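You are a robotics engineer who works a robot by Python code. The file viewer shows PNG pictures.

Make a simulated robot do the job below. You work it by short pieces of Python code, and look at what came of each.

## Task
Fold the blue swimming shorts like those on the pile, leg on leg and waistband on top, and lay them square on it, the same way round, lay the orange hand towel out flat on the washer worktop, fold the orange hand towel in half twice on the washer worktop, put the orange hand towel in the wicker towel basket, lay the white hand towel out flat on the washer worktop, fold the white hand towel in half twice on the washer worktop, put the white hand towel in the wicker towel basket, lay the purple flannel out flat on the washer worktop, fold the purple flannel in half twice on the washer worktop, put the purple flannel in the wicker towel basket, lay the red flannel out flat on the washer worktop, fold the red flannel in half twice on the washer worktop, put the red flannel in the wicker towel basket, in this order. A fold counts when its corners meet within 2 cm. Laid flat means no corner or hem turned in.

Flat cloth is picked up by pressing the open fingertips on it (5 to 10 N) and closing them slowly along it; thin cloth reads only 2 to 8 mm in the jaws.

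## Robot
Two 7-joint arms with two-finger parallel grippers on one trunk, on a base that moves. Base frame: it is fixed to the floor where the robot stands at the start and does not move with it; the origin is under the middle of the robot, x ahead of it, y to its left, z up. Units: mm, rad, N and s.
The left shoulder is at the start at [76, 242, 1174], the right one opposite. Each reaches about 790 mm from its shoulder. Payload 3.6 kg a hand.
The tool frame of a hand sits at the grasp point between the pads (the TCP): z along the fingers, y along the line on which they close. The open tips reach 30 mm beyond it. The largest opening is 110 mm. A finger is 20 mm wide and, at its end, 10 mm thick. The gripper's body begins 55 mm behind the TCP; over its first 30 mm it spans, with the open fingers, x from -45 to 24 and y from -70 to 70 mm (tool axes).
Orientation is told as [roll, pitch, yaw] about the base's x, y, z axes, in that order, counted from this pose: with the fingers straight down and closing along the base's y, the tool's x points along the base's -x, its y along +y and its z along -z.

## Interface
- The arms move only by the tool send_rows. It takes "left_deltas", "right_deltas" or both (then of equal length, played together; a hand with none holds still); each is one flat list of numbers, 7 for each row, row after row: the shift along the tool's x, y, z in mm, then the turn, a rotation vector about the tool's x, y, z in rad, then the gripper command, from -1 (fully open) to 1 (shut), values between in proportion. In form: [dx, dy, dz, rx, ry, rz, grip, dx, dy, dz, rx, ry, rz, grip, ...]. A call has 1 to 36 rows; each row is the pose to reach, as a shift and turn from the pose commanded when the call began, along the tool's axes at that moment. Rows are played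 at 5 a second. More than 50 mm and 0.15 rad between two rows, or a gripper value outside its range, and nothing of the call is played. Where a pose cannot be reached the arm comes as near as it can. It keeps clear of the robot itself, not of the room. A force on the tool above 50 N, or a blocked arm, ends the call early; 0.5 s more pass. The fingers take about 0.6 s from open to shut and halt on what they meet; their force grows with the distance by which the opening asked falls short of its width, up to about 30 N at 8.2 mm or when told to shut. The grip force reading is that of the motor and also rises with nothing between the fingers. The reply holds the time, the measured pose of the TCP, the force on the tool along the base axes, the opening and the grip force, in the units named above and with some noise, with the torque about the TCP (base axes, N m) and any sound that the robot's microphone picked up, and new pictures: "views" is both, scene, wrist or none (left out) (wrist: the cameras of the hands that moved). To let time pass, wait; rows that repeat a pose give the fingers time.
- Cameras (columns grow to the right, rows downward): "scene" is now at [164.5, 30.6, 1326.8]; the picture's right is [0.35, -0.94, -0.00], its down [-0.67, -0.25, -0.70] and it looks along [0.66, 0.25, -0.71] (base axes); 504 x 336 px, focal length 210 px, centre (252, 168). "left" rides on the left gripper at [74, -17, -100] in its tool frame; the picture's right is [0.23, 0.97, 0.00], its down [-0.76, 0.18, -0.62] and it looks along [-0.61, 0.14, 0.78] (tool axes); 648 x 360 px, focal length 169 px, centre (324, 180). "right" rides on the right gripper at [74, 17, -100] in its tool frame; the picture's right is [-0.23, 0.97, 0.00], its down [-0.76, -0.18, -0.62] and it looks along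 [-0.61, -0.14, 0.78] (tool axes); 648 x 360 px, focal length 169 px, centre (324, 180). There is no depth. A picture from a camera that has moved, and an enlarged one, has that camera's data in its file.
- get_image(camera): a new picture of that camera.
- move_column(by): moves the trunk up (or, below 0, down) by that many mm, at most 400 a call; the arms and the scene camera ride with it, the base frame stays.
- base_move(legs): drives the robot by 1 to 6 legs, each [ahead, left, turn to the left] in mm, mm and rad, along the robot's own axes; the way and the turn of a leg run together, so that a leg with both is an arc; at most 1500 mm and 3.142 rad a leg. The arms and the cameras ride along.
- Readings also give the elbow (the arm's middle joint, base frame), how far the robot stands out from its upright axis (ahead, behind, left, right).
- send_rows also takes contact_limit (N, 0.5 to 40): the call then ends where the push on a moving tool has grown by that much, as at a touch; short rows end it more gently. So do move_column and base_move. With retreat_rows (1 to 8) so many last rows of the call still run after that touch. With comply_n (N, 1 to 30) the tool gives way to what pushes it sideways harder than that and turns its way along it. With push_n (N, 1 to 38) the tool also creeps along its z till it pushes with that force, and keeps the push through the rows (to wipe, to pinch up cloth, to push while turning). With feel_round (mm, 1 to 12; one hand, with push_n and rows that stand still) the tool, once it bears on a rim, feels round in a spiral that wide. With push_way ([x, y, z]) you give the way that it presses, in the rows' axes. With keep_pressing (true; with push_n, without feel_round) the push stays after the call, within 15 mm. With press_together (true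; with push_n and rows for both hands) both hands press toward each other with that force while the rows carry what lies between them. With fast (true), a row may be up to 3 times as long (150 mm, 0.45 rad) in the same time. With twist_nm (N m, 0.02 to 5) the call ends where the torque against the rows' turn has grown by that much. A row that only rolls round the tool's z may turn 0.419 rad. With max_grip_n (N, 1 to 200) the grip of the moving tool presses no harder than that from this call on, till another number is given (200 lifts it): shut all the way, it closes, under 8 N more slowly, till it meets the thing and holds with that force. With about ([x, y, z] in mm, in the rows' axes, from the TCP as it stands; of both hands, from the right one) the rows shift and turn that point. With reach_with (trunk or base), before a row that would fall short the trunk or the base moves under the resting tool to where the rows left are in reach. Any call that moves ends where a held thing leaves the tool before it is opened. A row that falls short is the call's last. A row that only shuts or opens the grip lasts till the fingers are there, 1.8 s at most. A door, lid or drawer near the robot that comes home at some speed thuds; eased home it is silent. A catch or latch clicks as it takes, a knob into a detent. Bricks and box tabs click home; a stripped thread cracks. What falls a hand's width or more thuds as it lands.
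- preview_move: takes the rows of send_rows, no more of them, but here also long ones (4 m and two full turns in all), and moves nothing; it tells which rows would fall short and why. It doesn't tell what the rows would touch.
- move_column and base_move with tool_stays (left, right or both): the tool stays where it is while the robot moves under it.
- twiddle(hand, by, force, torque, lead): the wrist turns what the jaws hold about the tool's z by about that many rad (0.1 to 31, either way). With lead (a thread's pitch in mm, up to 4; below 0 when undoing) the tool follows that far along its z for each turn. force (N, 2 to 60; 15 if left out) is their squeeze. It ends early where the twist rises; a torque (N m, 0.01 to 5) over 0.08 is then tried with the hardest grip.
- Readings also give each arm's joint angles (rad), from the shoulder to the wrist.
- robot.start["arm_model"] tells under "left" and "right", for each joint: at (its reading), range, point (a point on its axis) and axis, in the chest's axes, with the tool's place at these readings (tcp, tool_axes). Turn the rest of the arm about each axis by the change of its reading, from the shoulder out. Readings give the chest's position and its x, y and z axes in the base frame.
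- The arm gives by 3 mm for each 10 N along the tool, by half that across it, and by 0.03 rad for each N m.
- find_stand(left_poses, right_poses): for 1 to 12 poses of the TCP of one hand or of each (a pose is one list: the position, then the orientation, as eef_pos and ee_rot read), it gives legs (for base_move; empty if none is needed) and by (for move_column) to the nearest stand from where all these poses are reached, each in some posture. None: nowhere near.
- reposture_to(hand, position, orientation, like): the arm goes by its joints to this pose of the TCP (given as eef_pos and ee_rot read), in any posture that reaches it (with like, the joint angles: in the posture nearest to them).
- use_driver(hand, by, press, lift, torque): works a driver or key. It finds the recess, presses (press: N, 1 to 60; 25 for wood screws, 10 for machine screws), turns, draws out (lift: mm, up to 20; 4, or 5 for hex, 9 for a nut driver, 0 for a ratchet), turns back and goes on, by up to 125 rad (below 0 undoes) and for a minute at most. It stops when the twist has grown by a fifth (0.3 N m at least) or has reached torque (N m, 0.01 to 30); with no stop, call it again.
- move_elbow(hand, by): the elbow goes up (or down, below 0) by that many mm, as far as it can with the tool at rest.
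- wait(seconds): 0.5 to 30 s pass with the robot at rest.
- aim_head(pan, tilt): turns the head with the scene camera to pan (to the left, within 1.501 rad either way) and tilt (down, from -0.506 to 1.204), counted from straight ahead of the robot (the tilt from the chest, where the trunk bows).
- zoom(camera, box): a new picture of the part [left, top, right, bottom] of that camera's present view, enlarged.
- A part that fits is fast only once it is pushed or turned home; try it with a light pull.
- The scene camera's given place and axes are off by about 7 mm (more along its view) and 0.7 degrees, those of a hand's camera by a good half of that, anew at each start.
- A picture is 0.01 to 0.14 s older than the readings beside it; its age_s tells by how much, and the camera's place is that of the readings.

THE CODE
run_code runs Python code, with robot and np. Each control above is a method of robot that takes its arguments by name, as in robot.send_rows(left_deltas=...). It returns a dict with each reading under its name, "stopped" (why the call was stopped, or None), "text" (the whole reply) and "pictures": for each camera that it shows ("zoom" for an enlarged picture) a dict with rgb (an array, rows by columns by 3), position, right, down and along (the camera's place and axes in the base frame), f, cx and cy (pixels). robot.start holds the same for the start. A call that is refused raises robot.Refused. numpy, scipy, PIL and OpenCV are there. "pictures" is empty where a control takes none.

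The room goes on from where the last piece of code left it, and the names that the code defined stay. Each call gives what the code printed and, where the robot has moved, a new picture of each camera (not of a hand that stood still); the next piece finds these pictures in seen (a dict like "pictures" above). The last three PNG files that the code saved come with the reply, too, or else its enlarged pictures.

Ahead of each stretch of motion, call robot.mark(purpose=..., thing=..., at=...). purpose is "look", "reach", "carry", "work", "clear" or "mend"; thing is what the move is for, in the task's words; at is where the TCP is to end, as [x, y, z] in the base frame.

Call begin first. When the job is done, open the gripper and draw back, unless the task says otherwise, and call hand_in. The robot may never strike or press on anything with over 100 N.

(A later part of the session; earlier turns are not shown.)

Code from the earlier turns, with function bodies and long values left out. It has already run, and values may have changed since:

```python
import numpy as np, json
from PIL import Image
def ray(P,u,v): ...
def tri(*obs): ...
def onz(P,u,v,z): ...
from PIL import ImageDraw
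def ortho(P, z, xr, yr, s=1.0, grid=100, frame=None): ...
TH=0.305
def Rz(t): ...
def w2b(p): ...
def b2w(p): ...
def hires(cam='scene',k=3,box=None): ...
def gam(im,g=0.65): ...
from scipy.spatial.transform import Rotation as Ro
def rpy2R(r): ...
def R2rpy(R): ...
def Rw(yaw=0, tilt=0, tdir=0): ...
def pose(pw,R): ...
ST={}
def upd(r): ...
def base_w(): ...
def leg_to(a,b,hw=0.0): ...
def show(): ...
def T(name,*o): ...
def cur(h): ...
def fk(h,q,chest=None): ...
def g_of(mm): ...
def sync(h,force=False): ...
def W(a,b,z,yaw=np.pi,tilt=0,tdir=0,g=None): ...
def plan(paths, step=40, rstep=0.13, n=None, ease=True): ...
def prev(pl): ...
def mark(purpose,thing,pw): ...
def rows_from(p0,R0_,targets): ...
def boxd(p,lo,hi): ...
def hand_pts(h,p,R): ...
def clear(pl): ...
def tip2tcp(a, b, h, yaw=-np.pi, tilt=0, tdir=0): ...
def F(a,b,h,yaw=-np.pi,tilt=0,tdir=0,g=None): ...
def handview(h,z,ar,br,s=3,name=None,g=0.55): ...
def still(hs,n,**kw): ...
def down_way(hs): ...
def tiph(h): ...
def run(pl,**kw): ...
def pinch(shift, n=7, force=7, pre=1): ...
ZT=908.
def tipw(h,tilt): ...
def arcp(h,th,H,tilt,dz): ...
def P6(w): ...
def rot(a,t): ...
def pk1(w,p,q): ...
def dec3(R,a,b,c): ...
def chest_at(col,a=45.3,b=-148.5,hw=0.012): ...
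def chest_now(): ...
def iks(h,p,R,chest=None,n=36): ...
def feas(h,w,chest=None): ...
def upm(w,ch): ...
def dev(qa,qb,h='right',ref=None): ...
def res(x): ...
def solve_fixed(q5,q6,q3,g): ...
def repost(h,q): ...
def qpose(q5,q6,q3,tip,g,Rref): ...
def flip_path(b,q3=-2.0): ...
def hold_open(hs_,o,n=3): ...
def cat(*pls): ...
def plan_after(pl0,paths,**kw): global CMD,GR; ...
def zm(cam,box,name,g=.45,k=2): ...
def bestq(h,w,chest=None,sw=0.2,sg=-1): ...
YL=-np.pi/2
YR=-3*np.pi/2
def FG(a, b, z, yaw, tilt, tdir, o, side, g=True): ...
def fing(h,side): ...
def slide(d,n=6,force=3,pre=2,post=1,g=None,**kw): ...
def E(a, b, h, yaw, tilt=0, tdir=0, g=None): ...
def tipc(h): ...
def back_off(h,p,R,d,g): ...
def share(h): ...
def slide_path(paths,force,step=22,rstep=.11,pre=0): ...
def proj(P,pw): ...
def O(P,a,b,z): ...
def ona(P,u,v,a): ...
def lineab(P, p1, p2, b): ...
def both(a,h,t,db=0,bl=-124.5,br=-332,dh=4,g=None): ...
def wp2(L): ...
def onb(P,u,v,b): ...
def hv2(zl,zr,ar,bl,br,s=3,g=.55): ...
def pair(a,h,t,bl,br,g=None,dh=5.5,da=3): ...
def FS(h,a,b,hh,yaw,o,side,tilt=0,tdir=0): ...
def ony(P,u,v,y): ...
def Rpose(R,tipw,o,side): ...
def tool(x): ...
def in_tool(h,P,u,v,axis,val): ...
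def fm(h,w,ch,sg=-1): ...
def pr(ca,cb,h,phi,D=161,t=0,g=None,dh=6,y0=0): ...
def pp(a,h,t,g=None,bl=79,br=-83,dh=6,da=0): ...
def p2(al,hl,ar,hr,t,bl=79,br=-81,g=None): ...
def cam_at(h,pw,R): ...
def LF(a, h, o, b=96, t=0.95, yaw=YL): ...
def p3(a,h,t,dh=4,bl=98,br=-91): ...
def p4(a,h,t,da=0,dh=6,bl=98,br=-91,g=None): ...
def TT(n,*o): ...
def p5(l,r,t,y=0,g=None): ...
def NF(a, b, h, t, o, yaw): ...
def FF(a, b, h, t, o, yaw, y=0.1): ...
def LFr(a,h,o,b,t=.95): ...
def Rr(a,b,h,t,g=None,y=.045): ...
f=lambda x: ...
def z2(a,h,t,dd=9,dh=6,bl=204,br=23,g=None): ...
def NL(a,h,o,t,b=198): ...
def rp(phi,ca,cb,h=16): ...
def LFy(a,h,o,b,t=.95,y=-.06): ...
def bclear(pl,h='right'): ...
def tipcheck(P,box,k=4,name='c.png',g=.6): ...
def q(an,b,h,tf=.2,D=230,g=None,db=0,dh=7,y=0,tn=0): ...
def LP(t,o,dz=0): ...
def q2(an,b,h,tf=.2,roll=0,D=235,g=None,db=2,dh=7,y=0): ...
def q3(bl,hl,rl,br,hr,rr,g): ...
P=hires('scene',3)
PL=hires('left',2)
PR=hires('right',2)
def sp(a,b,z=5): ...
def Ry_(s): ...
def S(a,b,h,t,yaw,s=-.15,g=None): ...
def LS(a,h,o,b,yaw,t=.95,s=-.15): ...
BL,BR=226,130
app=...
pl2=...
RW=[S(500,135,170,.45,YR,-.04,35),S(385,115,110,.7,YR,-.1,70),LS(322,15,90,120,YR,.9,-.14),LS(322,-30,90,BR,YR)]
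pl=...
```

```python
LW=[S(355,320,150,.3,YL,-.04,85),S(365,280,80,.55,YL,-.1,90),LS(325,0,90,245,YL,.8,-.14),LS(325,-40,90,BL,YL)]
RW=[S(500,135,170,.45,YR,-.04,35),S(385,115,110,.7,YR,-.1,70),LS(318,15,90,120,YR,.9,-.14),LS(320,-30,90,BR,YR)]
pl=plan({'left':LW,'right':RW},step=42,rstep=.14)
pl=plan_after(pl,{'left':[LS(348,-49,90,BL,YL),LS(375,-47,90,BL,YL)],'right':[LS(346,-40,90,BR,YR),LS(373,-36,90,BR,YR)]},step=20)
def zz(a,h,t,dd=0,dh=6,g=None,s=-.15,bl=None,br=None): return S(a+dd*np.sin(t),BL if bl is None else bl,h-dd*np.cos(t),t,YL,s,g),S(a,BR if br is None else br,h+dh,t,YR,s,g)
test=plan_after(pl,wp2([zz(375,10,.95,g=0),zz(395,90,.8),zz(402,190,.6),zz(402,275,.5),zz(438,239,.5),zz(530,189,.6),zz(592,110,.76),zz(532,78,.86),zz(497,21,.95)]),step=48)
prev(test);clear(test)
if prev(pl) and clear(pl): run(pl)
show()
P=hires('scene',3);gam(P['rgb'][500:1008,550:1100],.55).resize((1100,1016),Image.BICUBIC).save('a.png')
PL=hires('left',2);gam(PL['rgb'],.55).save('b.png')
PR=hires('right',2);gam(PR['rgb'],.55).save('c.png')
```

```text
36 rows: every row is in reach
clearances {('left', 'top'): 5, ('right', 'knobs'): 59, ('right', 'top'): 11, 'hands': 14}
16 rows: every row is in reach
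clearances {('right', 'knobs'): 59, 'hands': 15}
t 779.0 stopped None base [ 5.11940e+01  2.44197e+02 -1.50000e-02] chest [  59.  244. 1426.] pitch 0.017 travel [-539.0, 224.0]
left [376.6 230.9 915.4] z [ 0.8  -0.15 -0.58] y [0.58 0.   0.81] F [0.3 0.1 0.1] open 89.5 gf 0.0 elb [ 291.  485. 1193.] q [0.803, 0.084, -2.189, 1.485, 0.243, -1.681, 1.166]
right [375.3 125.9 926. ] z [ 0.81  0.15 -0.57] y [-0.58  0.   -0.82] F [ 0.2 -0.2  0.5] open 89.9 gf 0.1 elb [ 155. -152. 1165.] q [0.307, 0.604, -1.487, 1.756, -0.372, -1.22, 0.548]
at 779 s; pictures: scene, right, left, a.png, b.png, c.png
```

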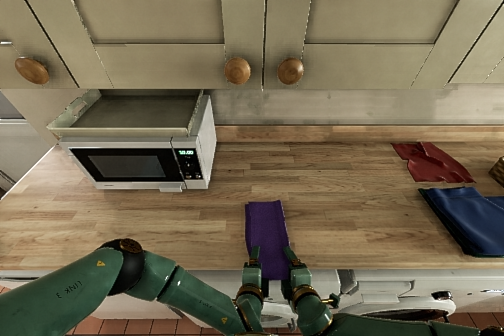

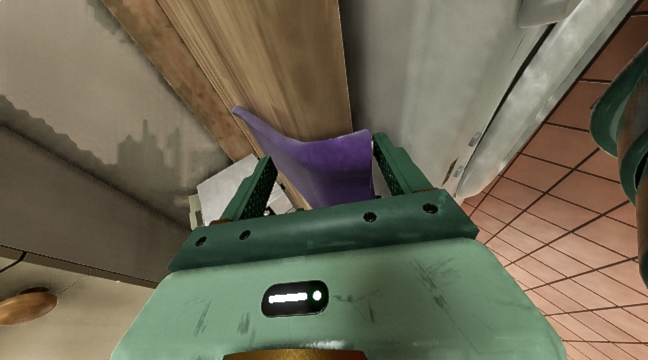

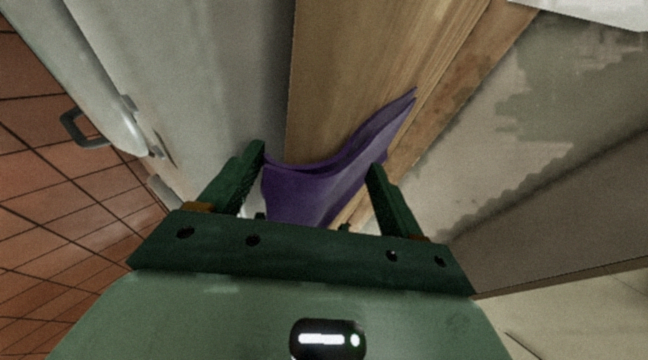

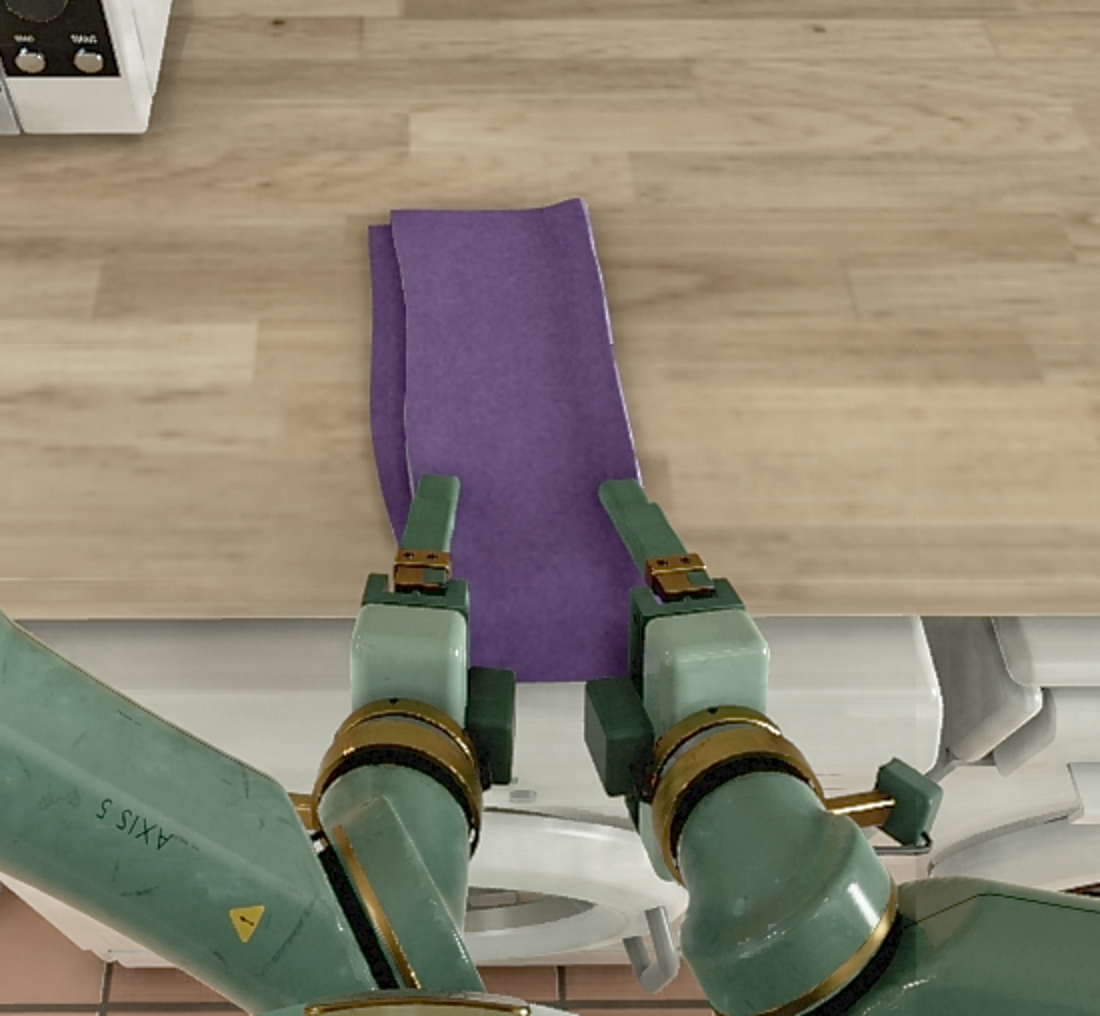

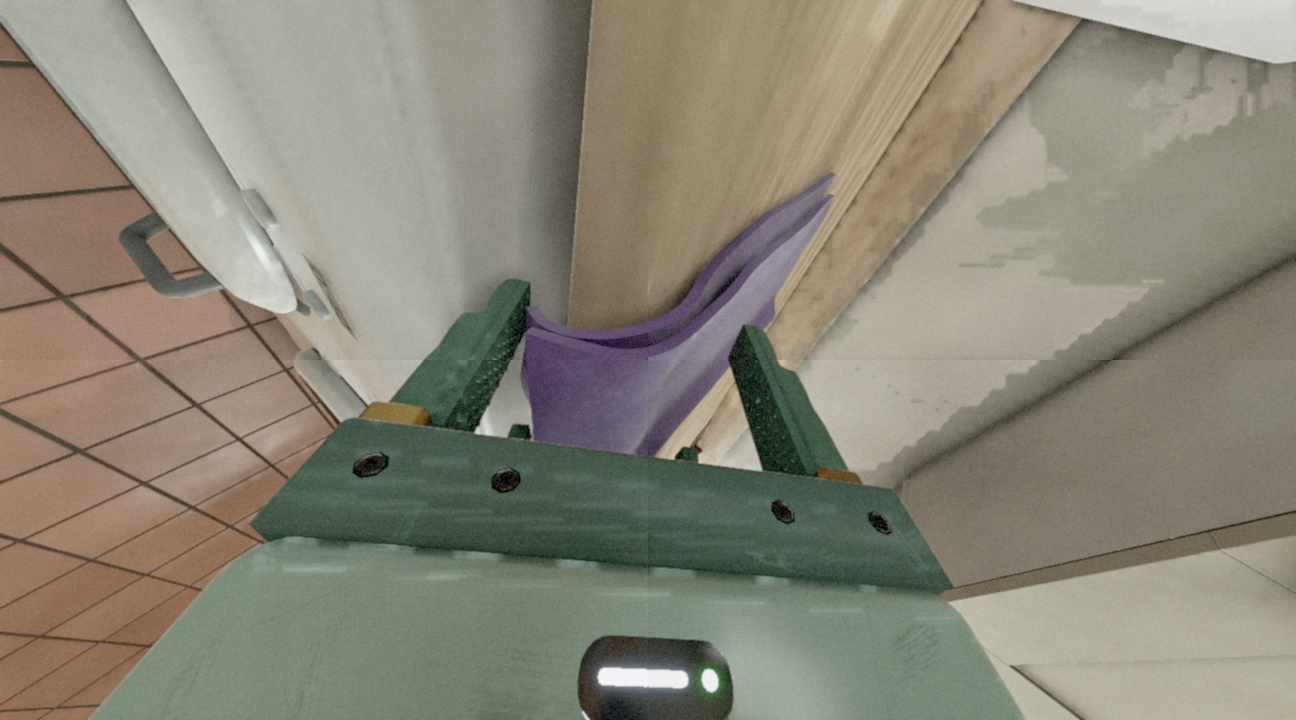

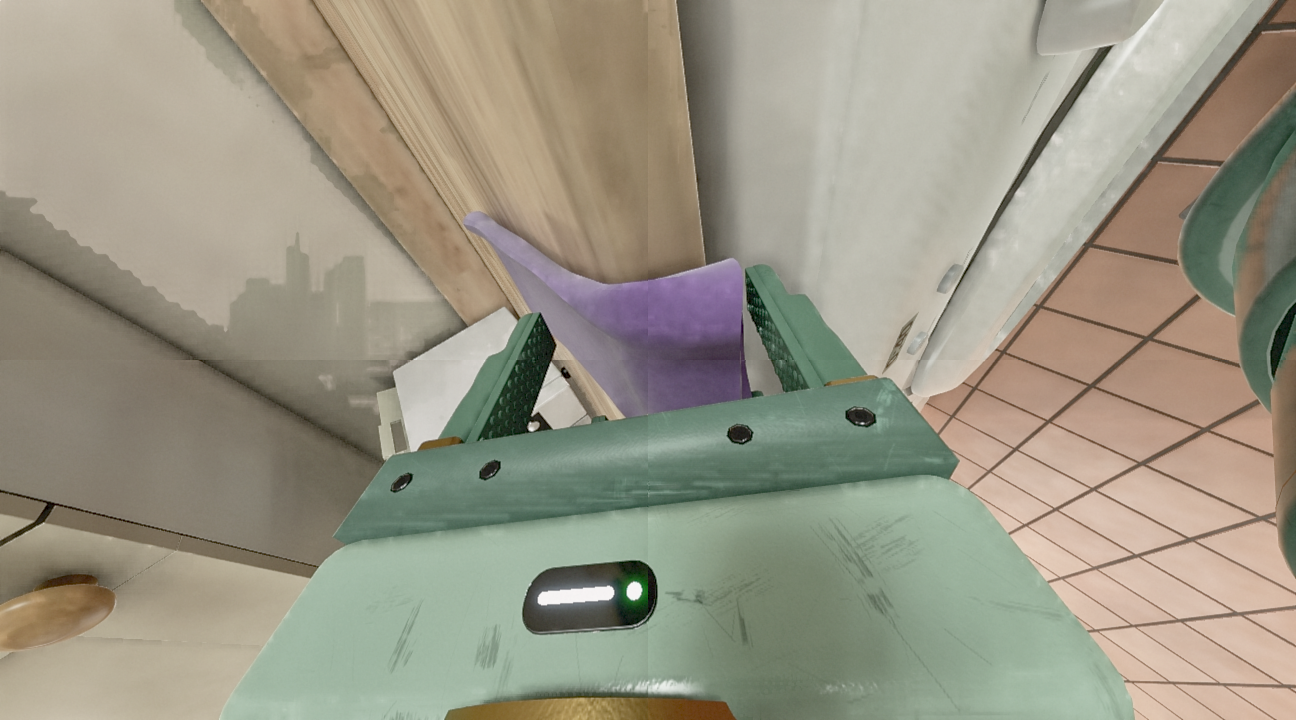

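```python
for x in (4,9,14):
    print('L',x,in_tool('left',PL,527,306,0,x),in_tool('left',PL,526,334,0,x))
for x in (4,9,14):
    print('R',x,in_tool('right',PR,738,258,0,x))
Z=zm('left',[240,120,330,200],'a.png',g=.55,k=2)
Z=zm('right',[320,100,410,180],'b.png',g=.55,k=2)
print(f(fing('left',-1)),f(fing('right',1)))
```

```text
L 4 (array([  4. , -45.9,   7.8]), array([356.7, 233.6, -34.8])) (array([  4. , -41.7,  -8.7]), array([345.9, 236.1, -21.9]))
L 9 (array([  9. , -43.8,   0.1]), array([352.2, 239.7, -29.1])) (array([  9. , -39.9, -15.2]), array([342.2, 242. , -17.1]))
L 14 (array([ 14. , -41.8,  -7.7]), array([347.8, 245.8, -23.4])) (array([ 14. , -38.1, -21.8]), array([338.6, 247.9, -12.3]))
R 4 (array([ 4. , 44.1, 55.9]), array([395.5, 130.3, -50.3]))
R 9 (array([ 9. , 42.2, 44.8]), array([388.3, 123.7, -42.8]))
R 14 (array([14. , 40.2, 33.8]), array([381.1, 117.1, -35.3]))
[374.7 226.3 -46.2] [373.7 130.4 -35.8]
at 779 s; pictures: a.png, b.png
```

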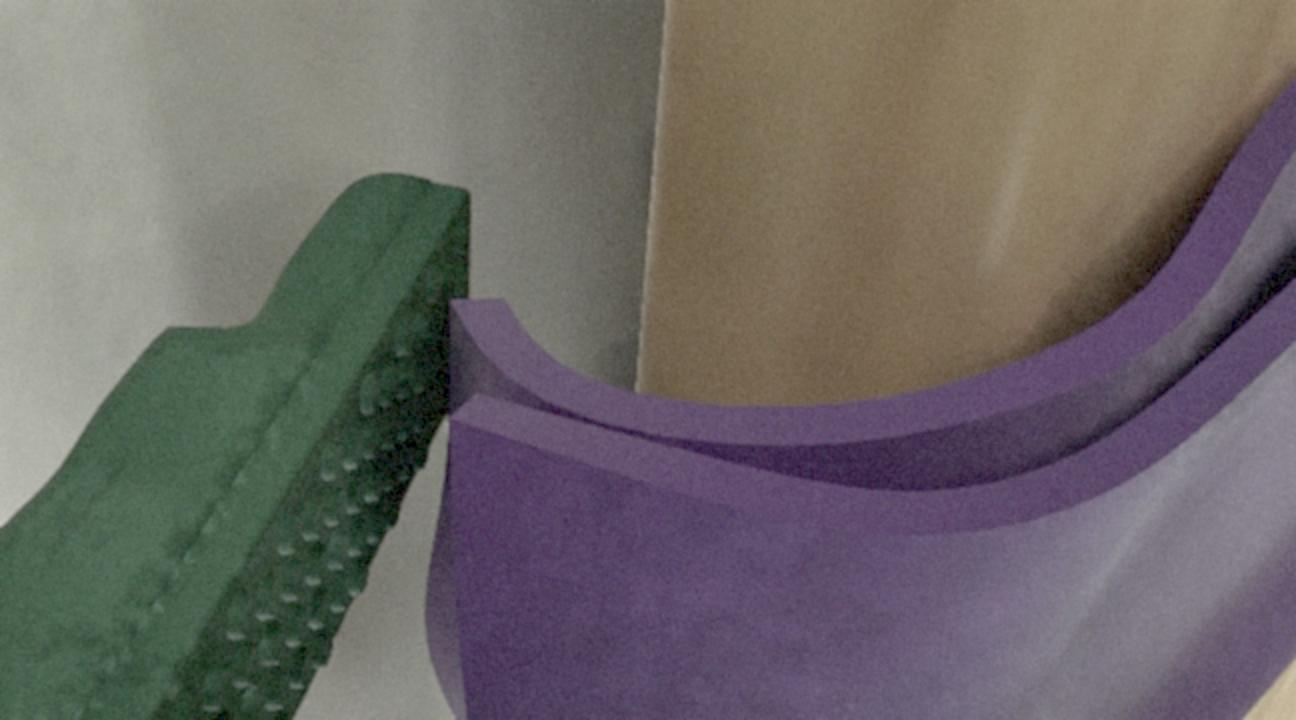

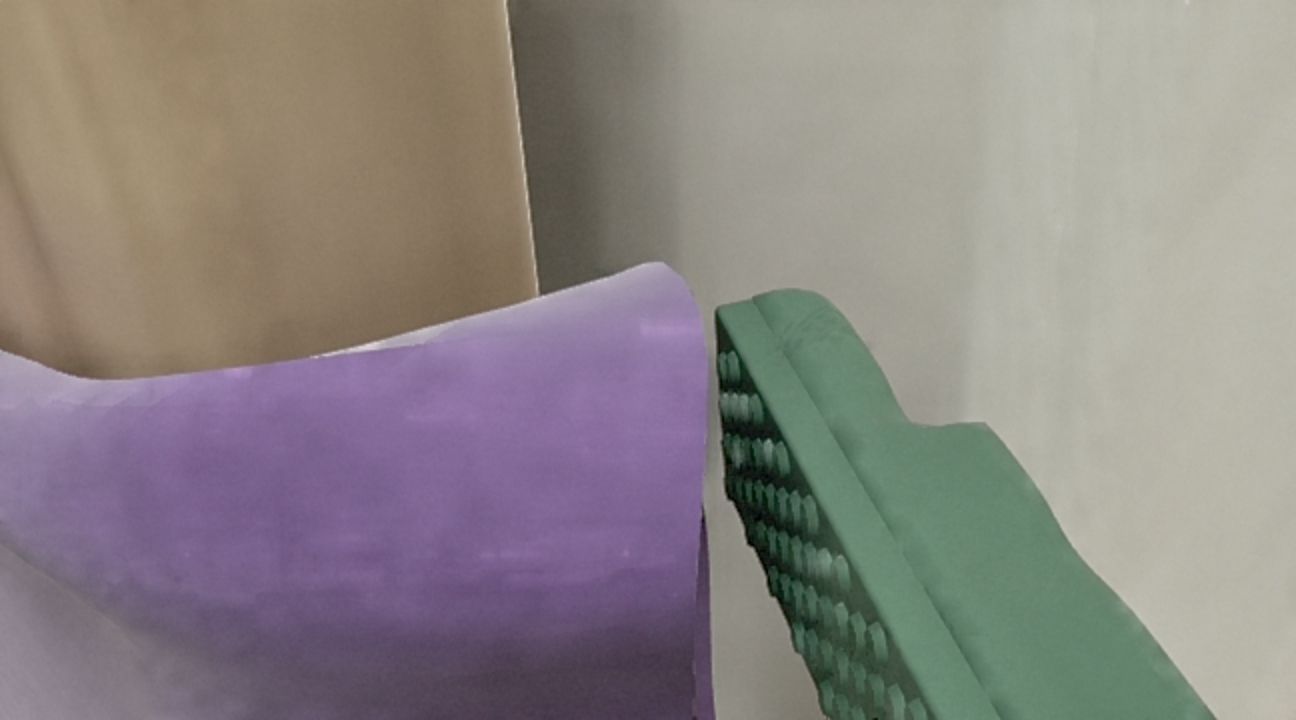

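```python
for p_ in [(347,116,-4),(347,112,-4),(355,110,-12),(380,104,5),(386,116,8),(386,116,-27),(386,60,8),(386,60,-27),(629,125,14)]:
    print(p_,np.round(proj(PR,[p_[0],p_[1],ZT+p_[2]])))
print(b2w(PR['position'])-[0,0,ZT])
for x in (18,22,26,30): print('R',x,in_tool('right',PR,738,258,0,x))
print('pad tip corner',in_tool('right',PR,746,268,0,10), in_tool('right',PR,746,268,2,30))
```

```text
(347, 116, -4) [750. 336.]
(347, 112, -4) [750. 327.]
(355, 110, -12) [748. 298.]
(380, 104, 5) [656. 282.]
(386, 116, 8) [647. 307.]
(386, 116, -27) [714. 262.]
(386, 60, 8) [598. 140.]
(386, 60, -27) [697.  93.]
(629, 125, 14) [476. 207.]
[294.22745532  37.78960882  54.6       ]
R 18 (array([18. , 38.7, 24.9]), array([375.4, 111.9, -29.4]))
R 22 (array([22. , 37.1, 16.1]), array([369.6, 106.6, -23.4]))
R 26 (array([26. , 35.5,  7.3]), array([363.8, 101.3, -17.4]))
R 30 (array([30. , 34. , -1.6]), array([358.1,  96.1, -11.5]))
pad tip corner (array([10. , 42.7, 31.6]), array([377.4, 120.8, -35.8])) (array([10.8, 42.4, 30. ]), array([376.4, 119.8, -34.7]))
at 779 s; pictures: none, as the robot has not moved
```

```python
Lp=[(376,-46),(374,-39),(369,-30),(365,-16),(365,-3),(368,8)]
Rp=[(379,-37),(378,-29),(371,-22),(366,-11),(365,1),(368,14)]
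oo=[90,90,88,85,80,72]
pl=plan({'left':[LS(a,h,o,BL+1,YL) for (a,h),o in zip(Lp,oo)],'right':[LS(a,h,o,BR-3,YR) for (a,h),o in zip(Rp,oo)]},step=9)
if prev(pl): run(pl)
clear(pl);show()
PL=hires('left',2);gam(PL['rgb'][150:500,400:900],.55).resize((1250,875),Image.BICUBIC).save('b.png')
PR=hires('right',2);gam(PR['rgb'][150:500,400:900],.55).resize((1250,875),Image.BICUBIC).save('c.png')
P=hires('scene',3);gam(P['rgb'][550:950,650:1000],.55).resize((1050,1200),Image.BICUBIC).save('a.png')
```

```text
9 rows: every row is in reach
clearances {'hands': 18}
t 781.7 stopped None base [ 5.11940e+01  2.44197e+02 -1.50000e-02] chest [  59.  244. 1426.] pitch 0.017 travel [-539.0, 224.0]
left [364.2 231.5 963.4] z [ 0.8  -0.15 -0.58] y [0.58 0.   0.81] F [ 0.5 -0.2  0. ] open 71.5 gf 0.0 elb [ 298.  505. 1200.] q [0.831, 0.15, -2.117, 1.71, 0.321, -1.854, 1.131]
right [365.6 123.7 969. ] z [ 0.81  0.15 -0.57] y [-0.58  0.   -0.81] F [-0.  -0.4  0.5] open 71.0 gf 0.0 elb [ 151. -171. 1175.] q [0.302, 0.674, -1.468, 1.955, -0.274, -1.328, 0.48]
at 782 s; pictures: scene, right, left, b.png, c.png, a.png
```

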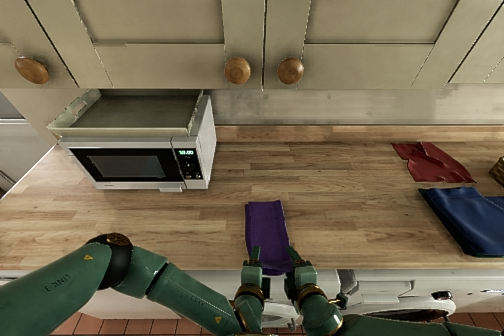

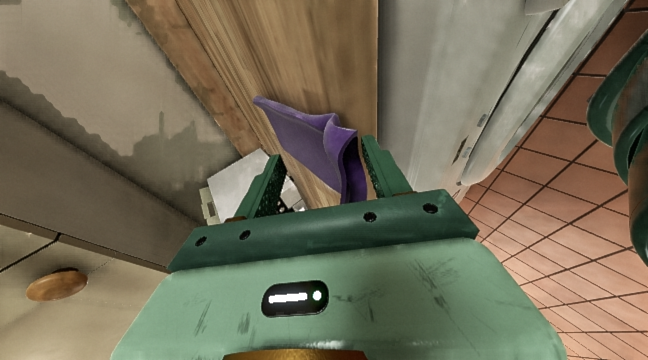

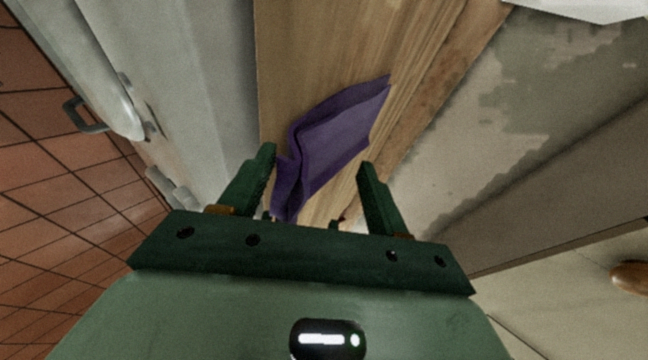

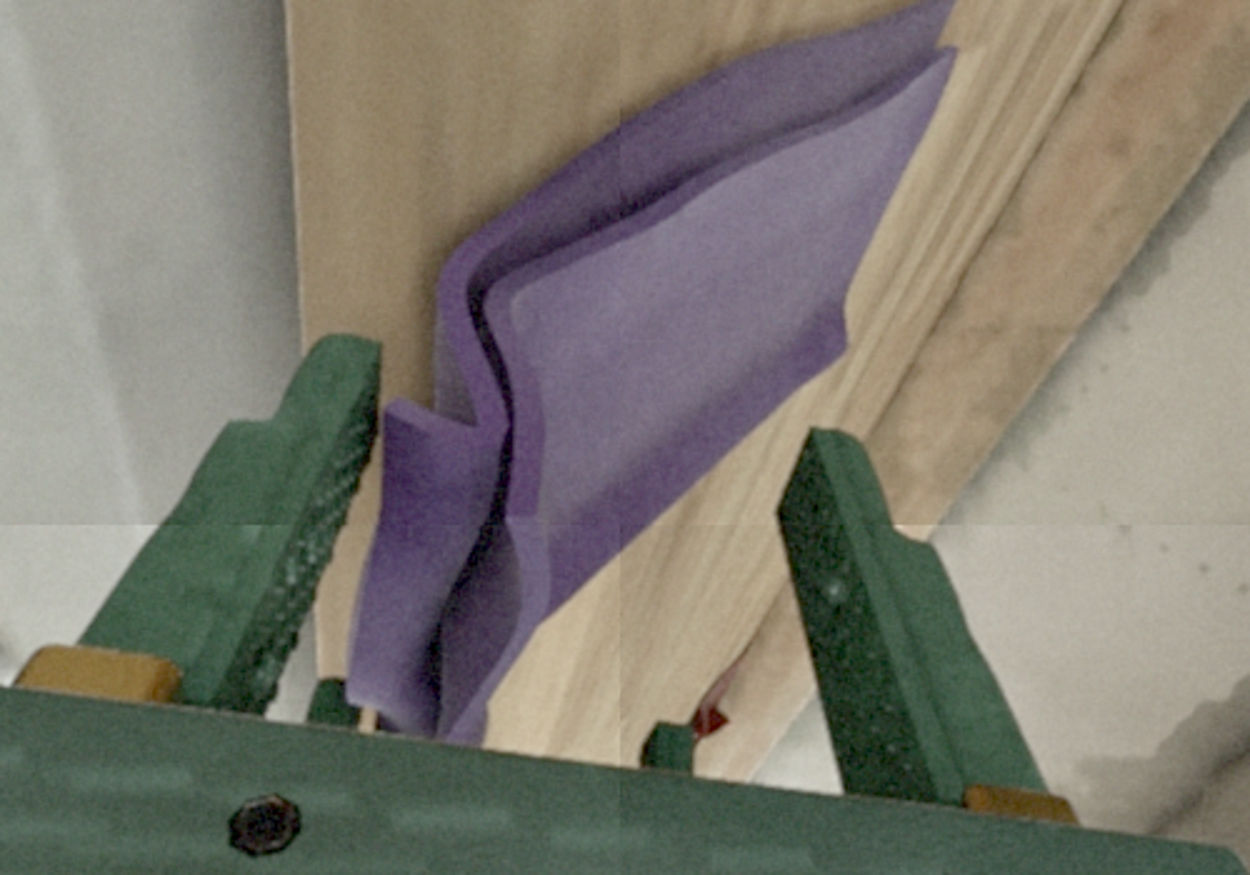

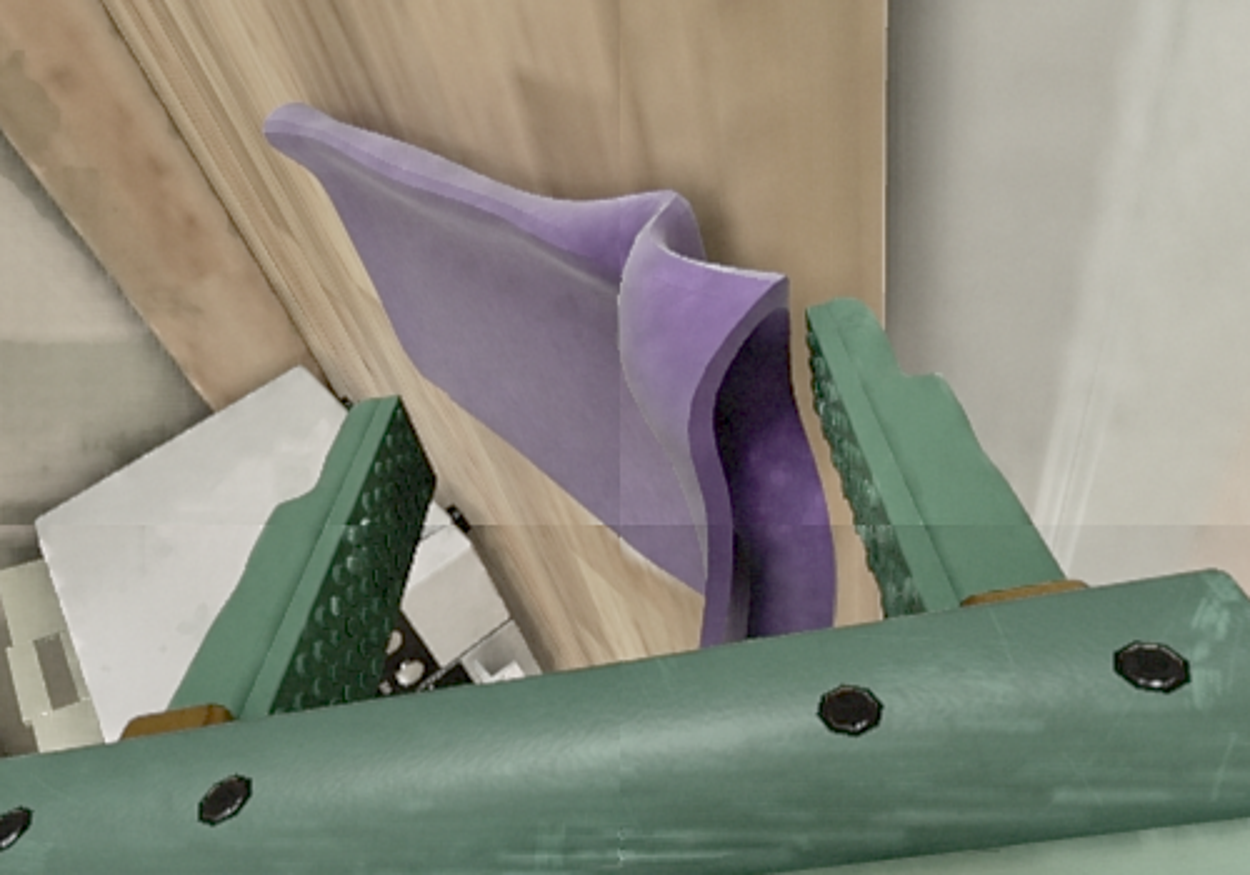

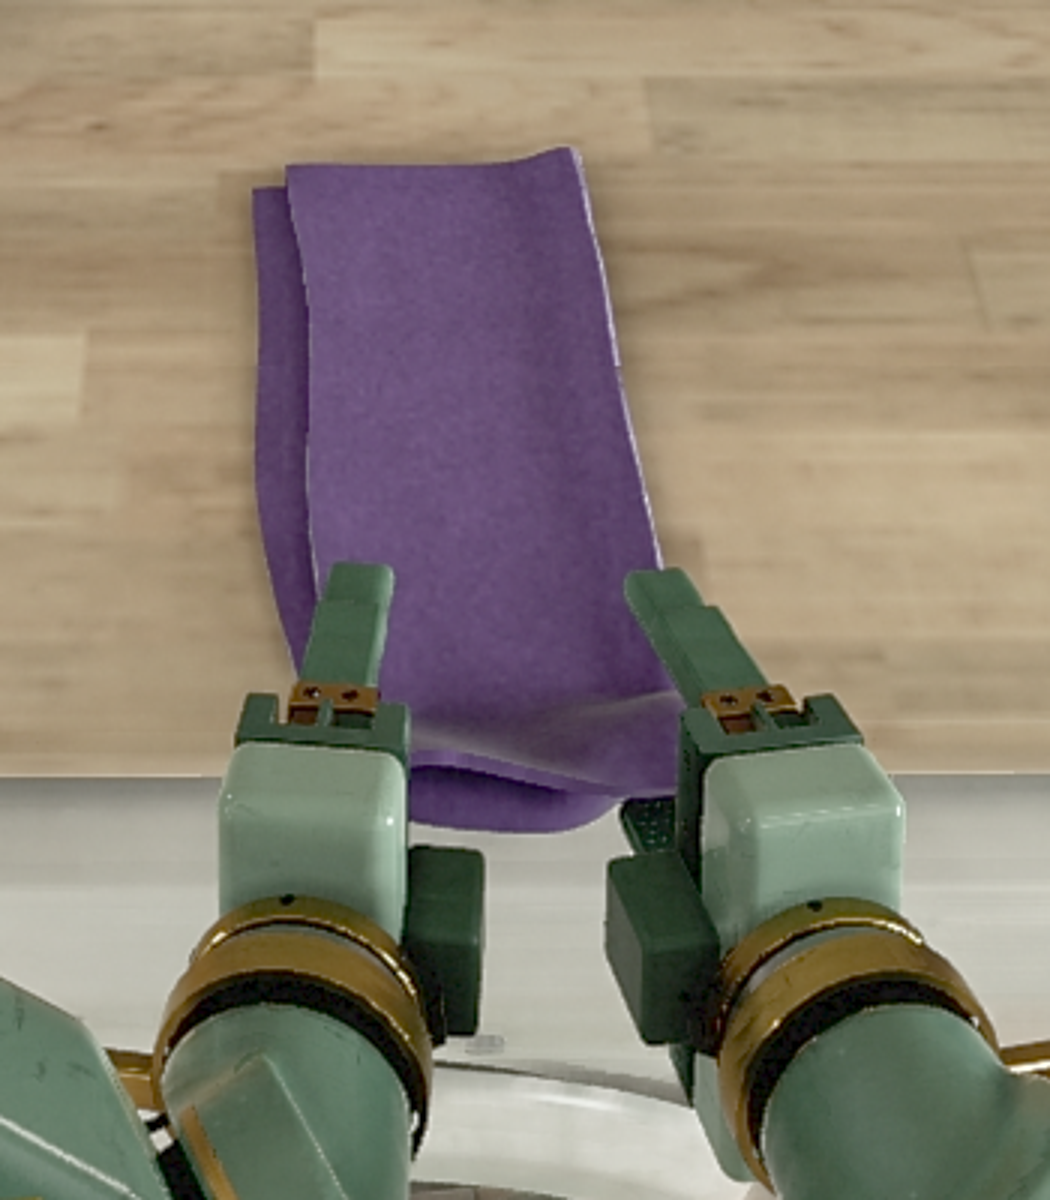

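```python
def im2(x,y): return 400+x/2.5,150+y/2.5
for n,(x,y) in dict(edge=(392,410),kink=(490,425),top=(525,518),bend=(455,270),topbend=(505,290),padtip=(380,345)).items():
    for xx in (7,12): print('L',n,xx,in_tool('left',PL,*im2(x,y),0,xx))
for n,(x,y) in dict(edge=(786,280),kink=(672,200),top=(700,420),padtip=(808,305)).items():
    for xx in (10,18,26): print('R',n,xx,in_tool('right',PR,*im2(x,y),0,xx))
def im3(x,y): return 650+x/3,550+y/3
print(f(fing('left',-1)),f(fing('right',1)))
```

```text
L edge 7 (array([  7. , -34.3,   1.7]), array([346.4, 238.1,  25.9]))
L edge 12 (array([ 12., -33.,  -6.]), array([341.6, 244.2,  31. ]))
L kink 7 (array([  7. , -20.8,   2.7]), array([355.1, 238. ,  36.3]))
L kink 12 (array([ 12. , -20.6,  -5. ]), array([349.7, 244.1,  40.5]))
L top 7 (array([  7. , -14.1, -16.6]), array([343.5, 240.9,  52.9]))
L top 12 (array([ 12. , -14.3, -22.9]), array([338.9, 246.8,  55.8]))
L bend 7 (array([  7. , -33.4,  52.1]), array([387.5, 230.5,  -2.3]))
L bend 12 (array([ 12. , -32.2,  40.6]), array([379.6, 237.2,   4.8]))
L topbend 7 (array([  7. , -23.7,  48.2]), array([390.1, 231.1,   7.8]))
L topbend 12 (array([ 12. , -23.2,  37. ]), array([382. , 237.8,  14.2]))
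L padtip 7 (array([  7. , -39.7,  18.8]), array([357.1, 235.5,  11.7]))
L padtip 12 (array([ 12. , -38. ,   9.8]), array([351.5, 241.8,  17.8]))
R edge 10 (array([10. , 32. , 44.4]), array([384.1, 120.6,   8.6]))
R edge 18 (array([18. , 30.1, 26.5]), array([371.7, 110. ,  19.7]))
R edge 26 (array([26. , 28.2,  8.6]), array([359.4,  99.4,  30.7]))
R kink 10 (array([ 10. ,  14.3, 101.2]), array([440.1, 129.1,  -9.5]))
R kink 18 (array([18. , 14.6, 76.2]), array([420.8, 117.4,   3.8]))
R kink 26 (array([26. , 14.9, 51.3]), array([401.5, 105.8,  17.2]))
R top 10 (array([10. , 13.5,  4.2]), array([362.4, 114.5,  46.7]))
R top 18 (array([18. , 13.9, -8.7]), array([352.7, 104.6,  53. ]))
R top 26 (array([ 26. ,  14.4, -21.6]), array([343.1,  94.8,  59.4]))
R padtip 10 (array([10. , 33.9, 32.9]), array([373.7, 118.9,  13.7]))
R padtip 18 (array([18. , 31.7, 16.5]), array([362.7, 108.5,  24.1]))
R padtip 26 (array([26. , 29.6, -0. ]), array([351.6,  98.1,  34.6]))
[367.5 226.9   9.1] [369.2 128.3  14.9]
at 782 s; pictures: none, as the robot has not moved
```

```python
Zs=zm('scene',[262,250,310,290],'a.png',g=.55,k=2)
im=Image.open('a.png').convert('RGB');D=ImageDraw.Draw(im)
p,R=cur('right');o=ST['right_opening']
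for side,col in((1,(255,0,0)),(-1,(255,255,0))):
    for z in (30,20,10,0):
        cs=[proj(Zs,b2w(p+R@np.array([x,side*o/2,z]))) for x in(-10,10)]
        D.line([tuple(cs[0]),tuple(cs[1])],fill=col)
im.save('a.png')
Z=zm('right',[310,100,400,200],'b.png',g=.55,k=2)
```

```text
at 782 s; pictures: a.png, b.png
```

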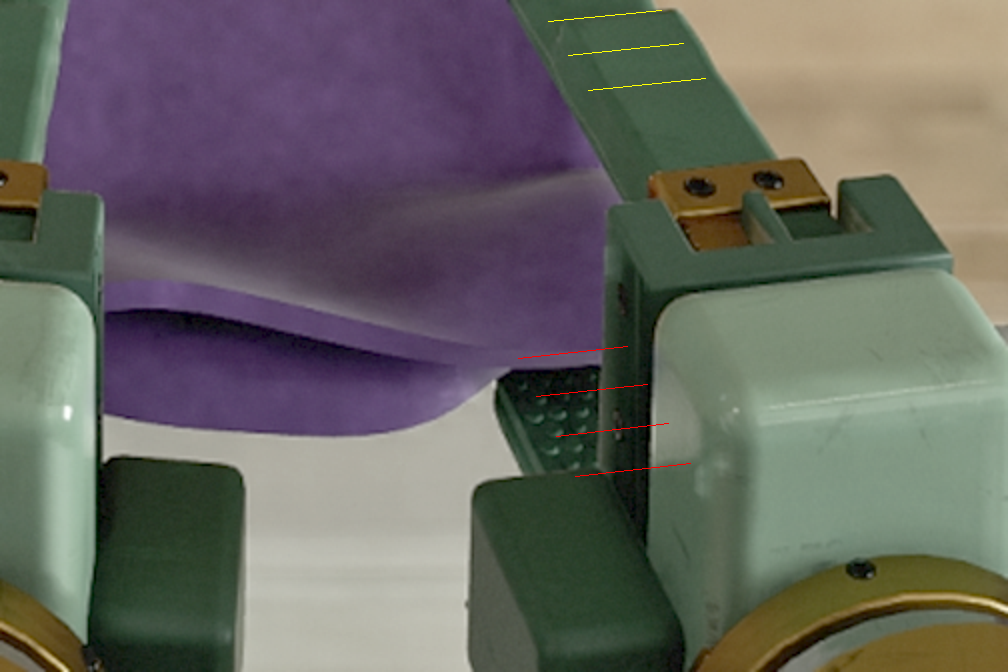

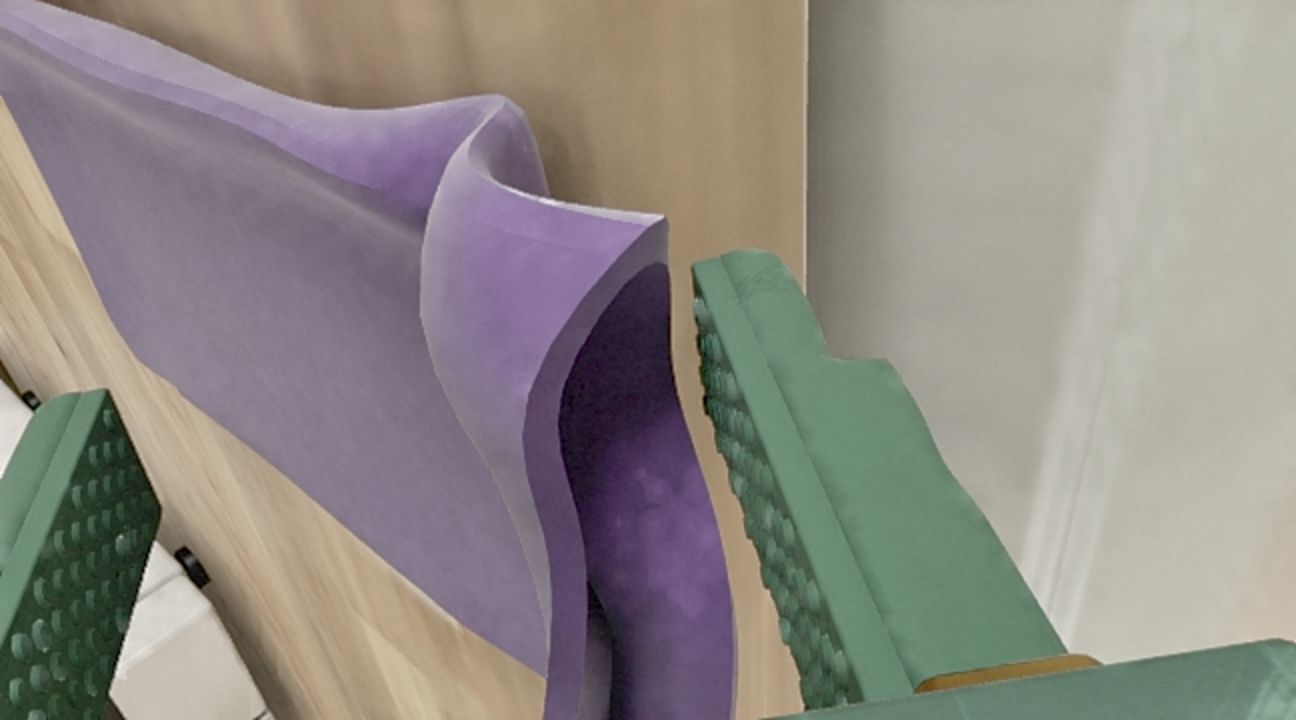

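```python
pl=plan({'left':[LS(354,10,66,BL+1,YL)],'right':[LS(352,13,70,BR-3,YR)]},step=6)
if prev(pl): run(pl)
def look3():
    global P,PL,PR
    PL=hires('left',2);gam(PL['rgb'][150:500,400:900],.55).resize((1250,875),Image.BICUBIC).save('b.png')
    PR=hires('right',2);gam(PR['rgb'][150:500,400:900],.55).resize((1250,875),Image.BICUBIC).save('c.png')
    P=hires('scene',3);gam(P['rgb'][550:950,650:1000],.55).resize((1050,1200),Image.BICUBIC).save('a.png')
look3()
```

```text
5 rows: every row is in reach
at 783 s; pictures: scene, right, left, b.png, c.png, a.png
```

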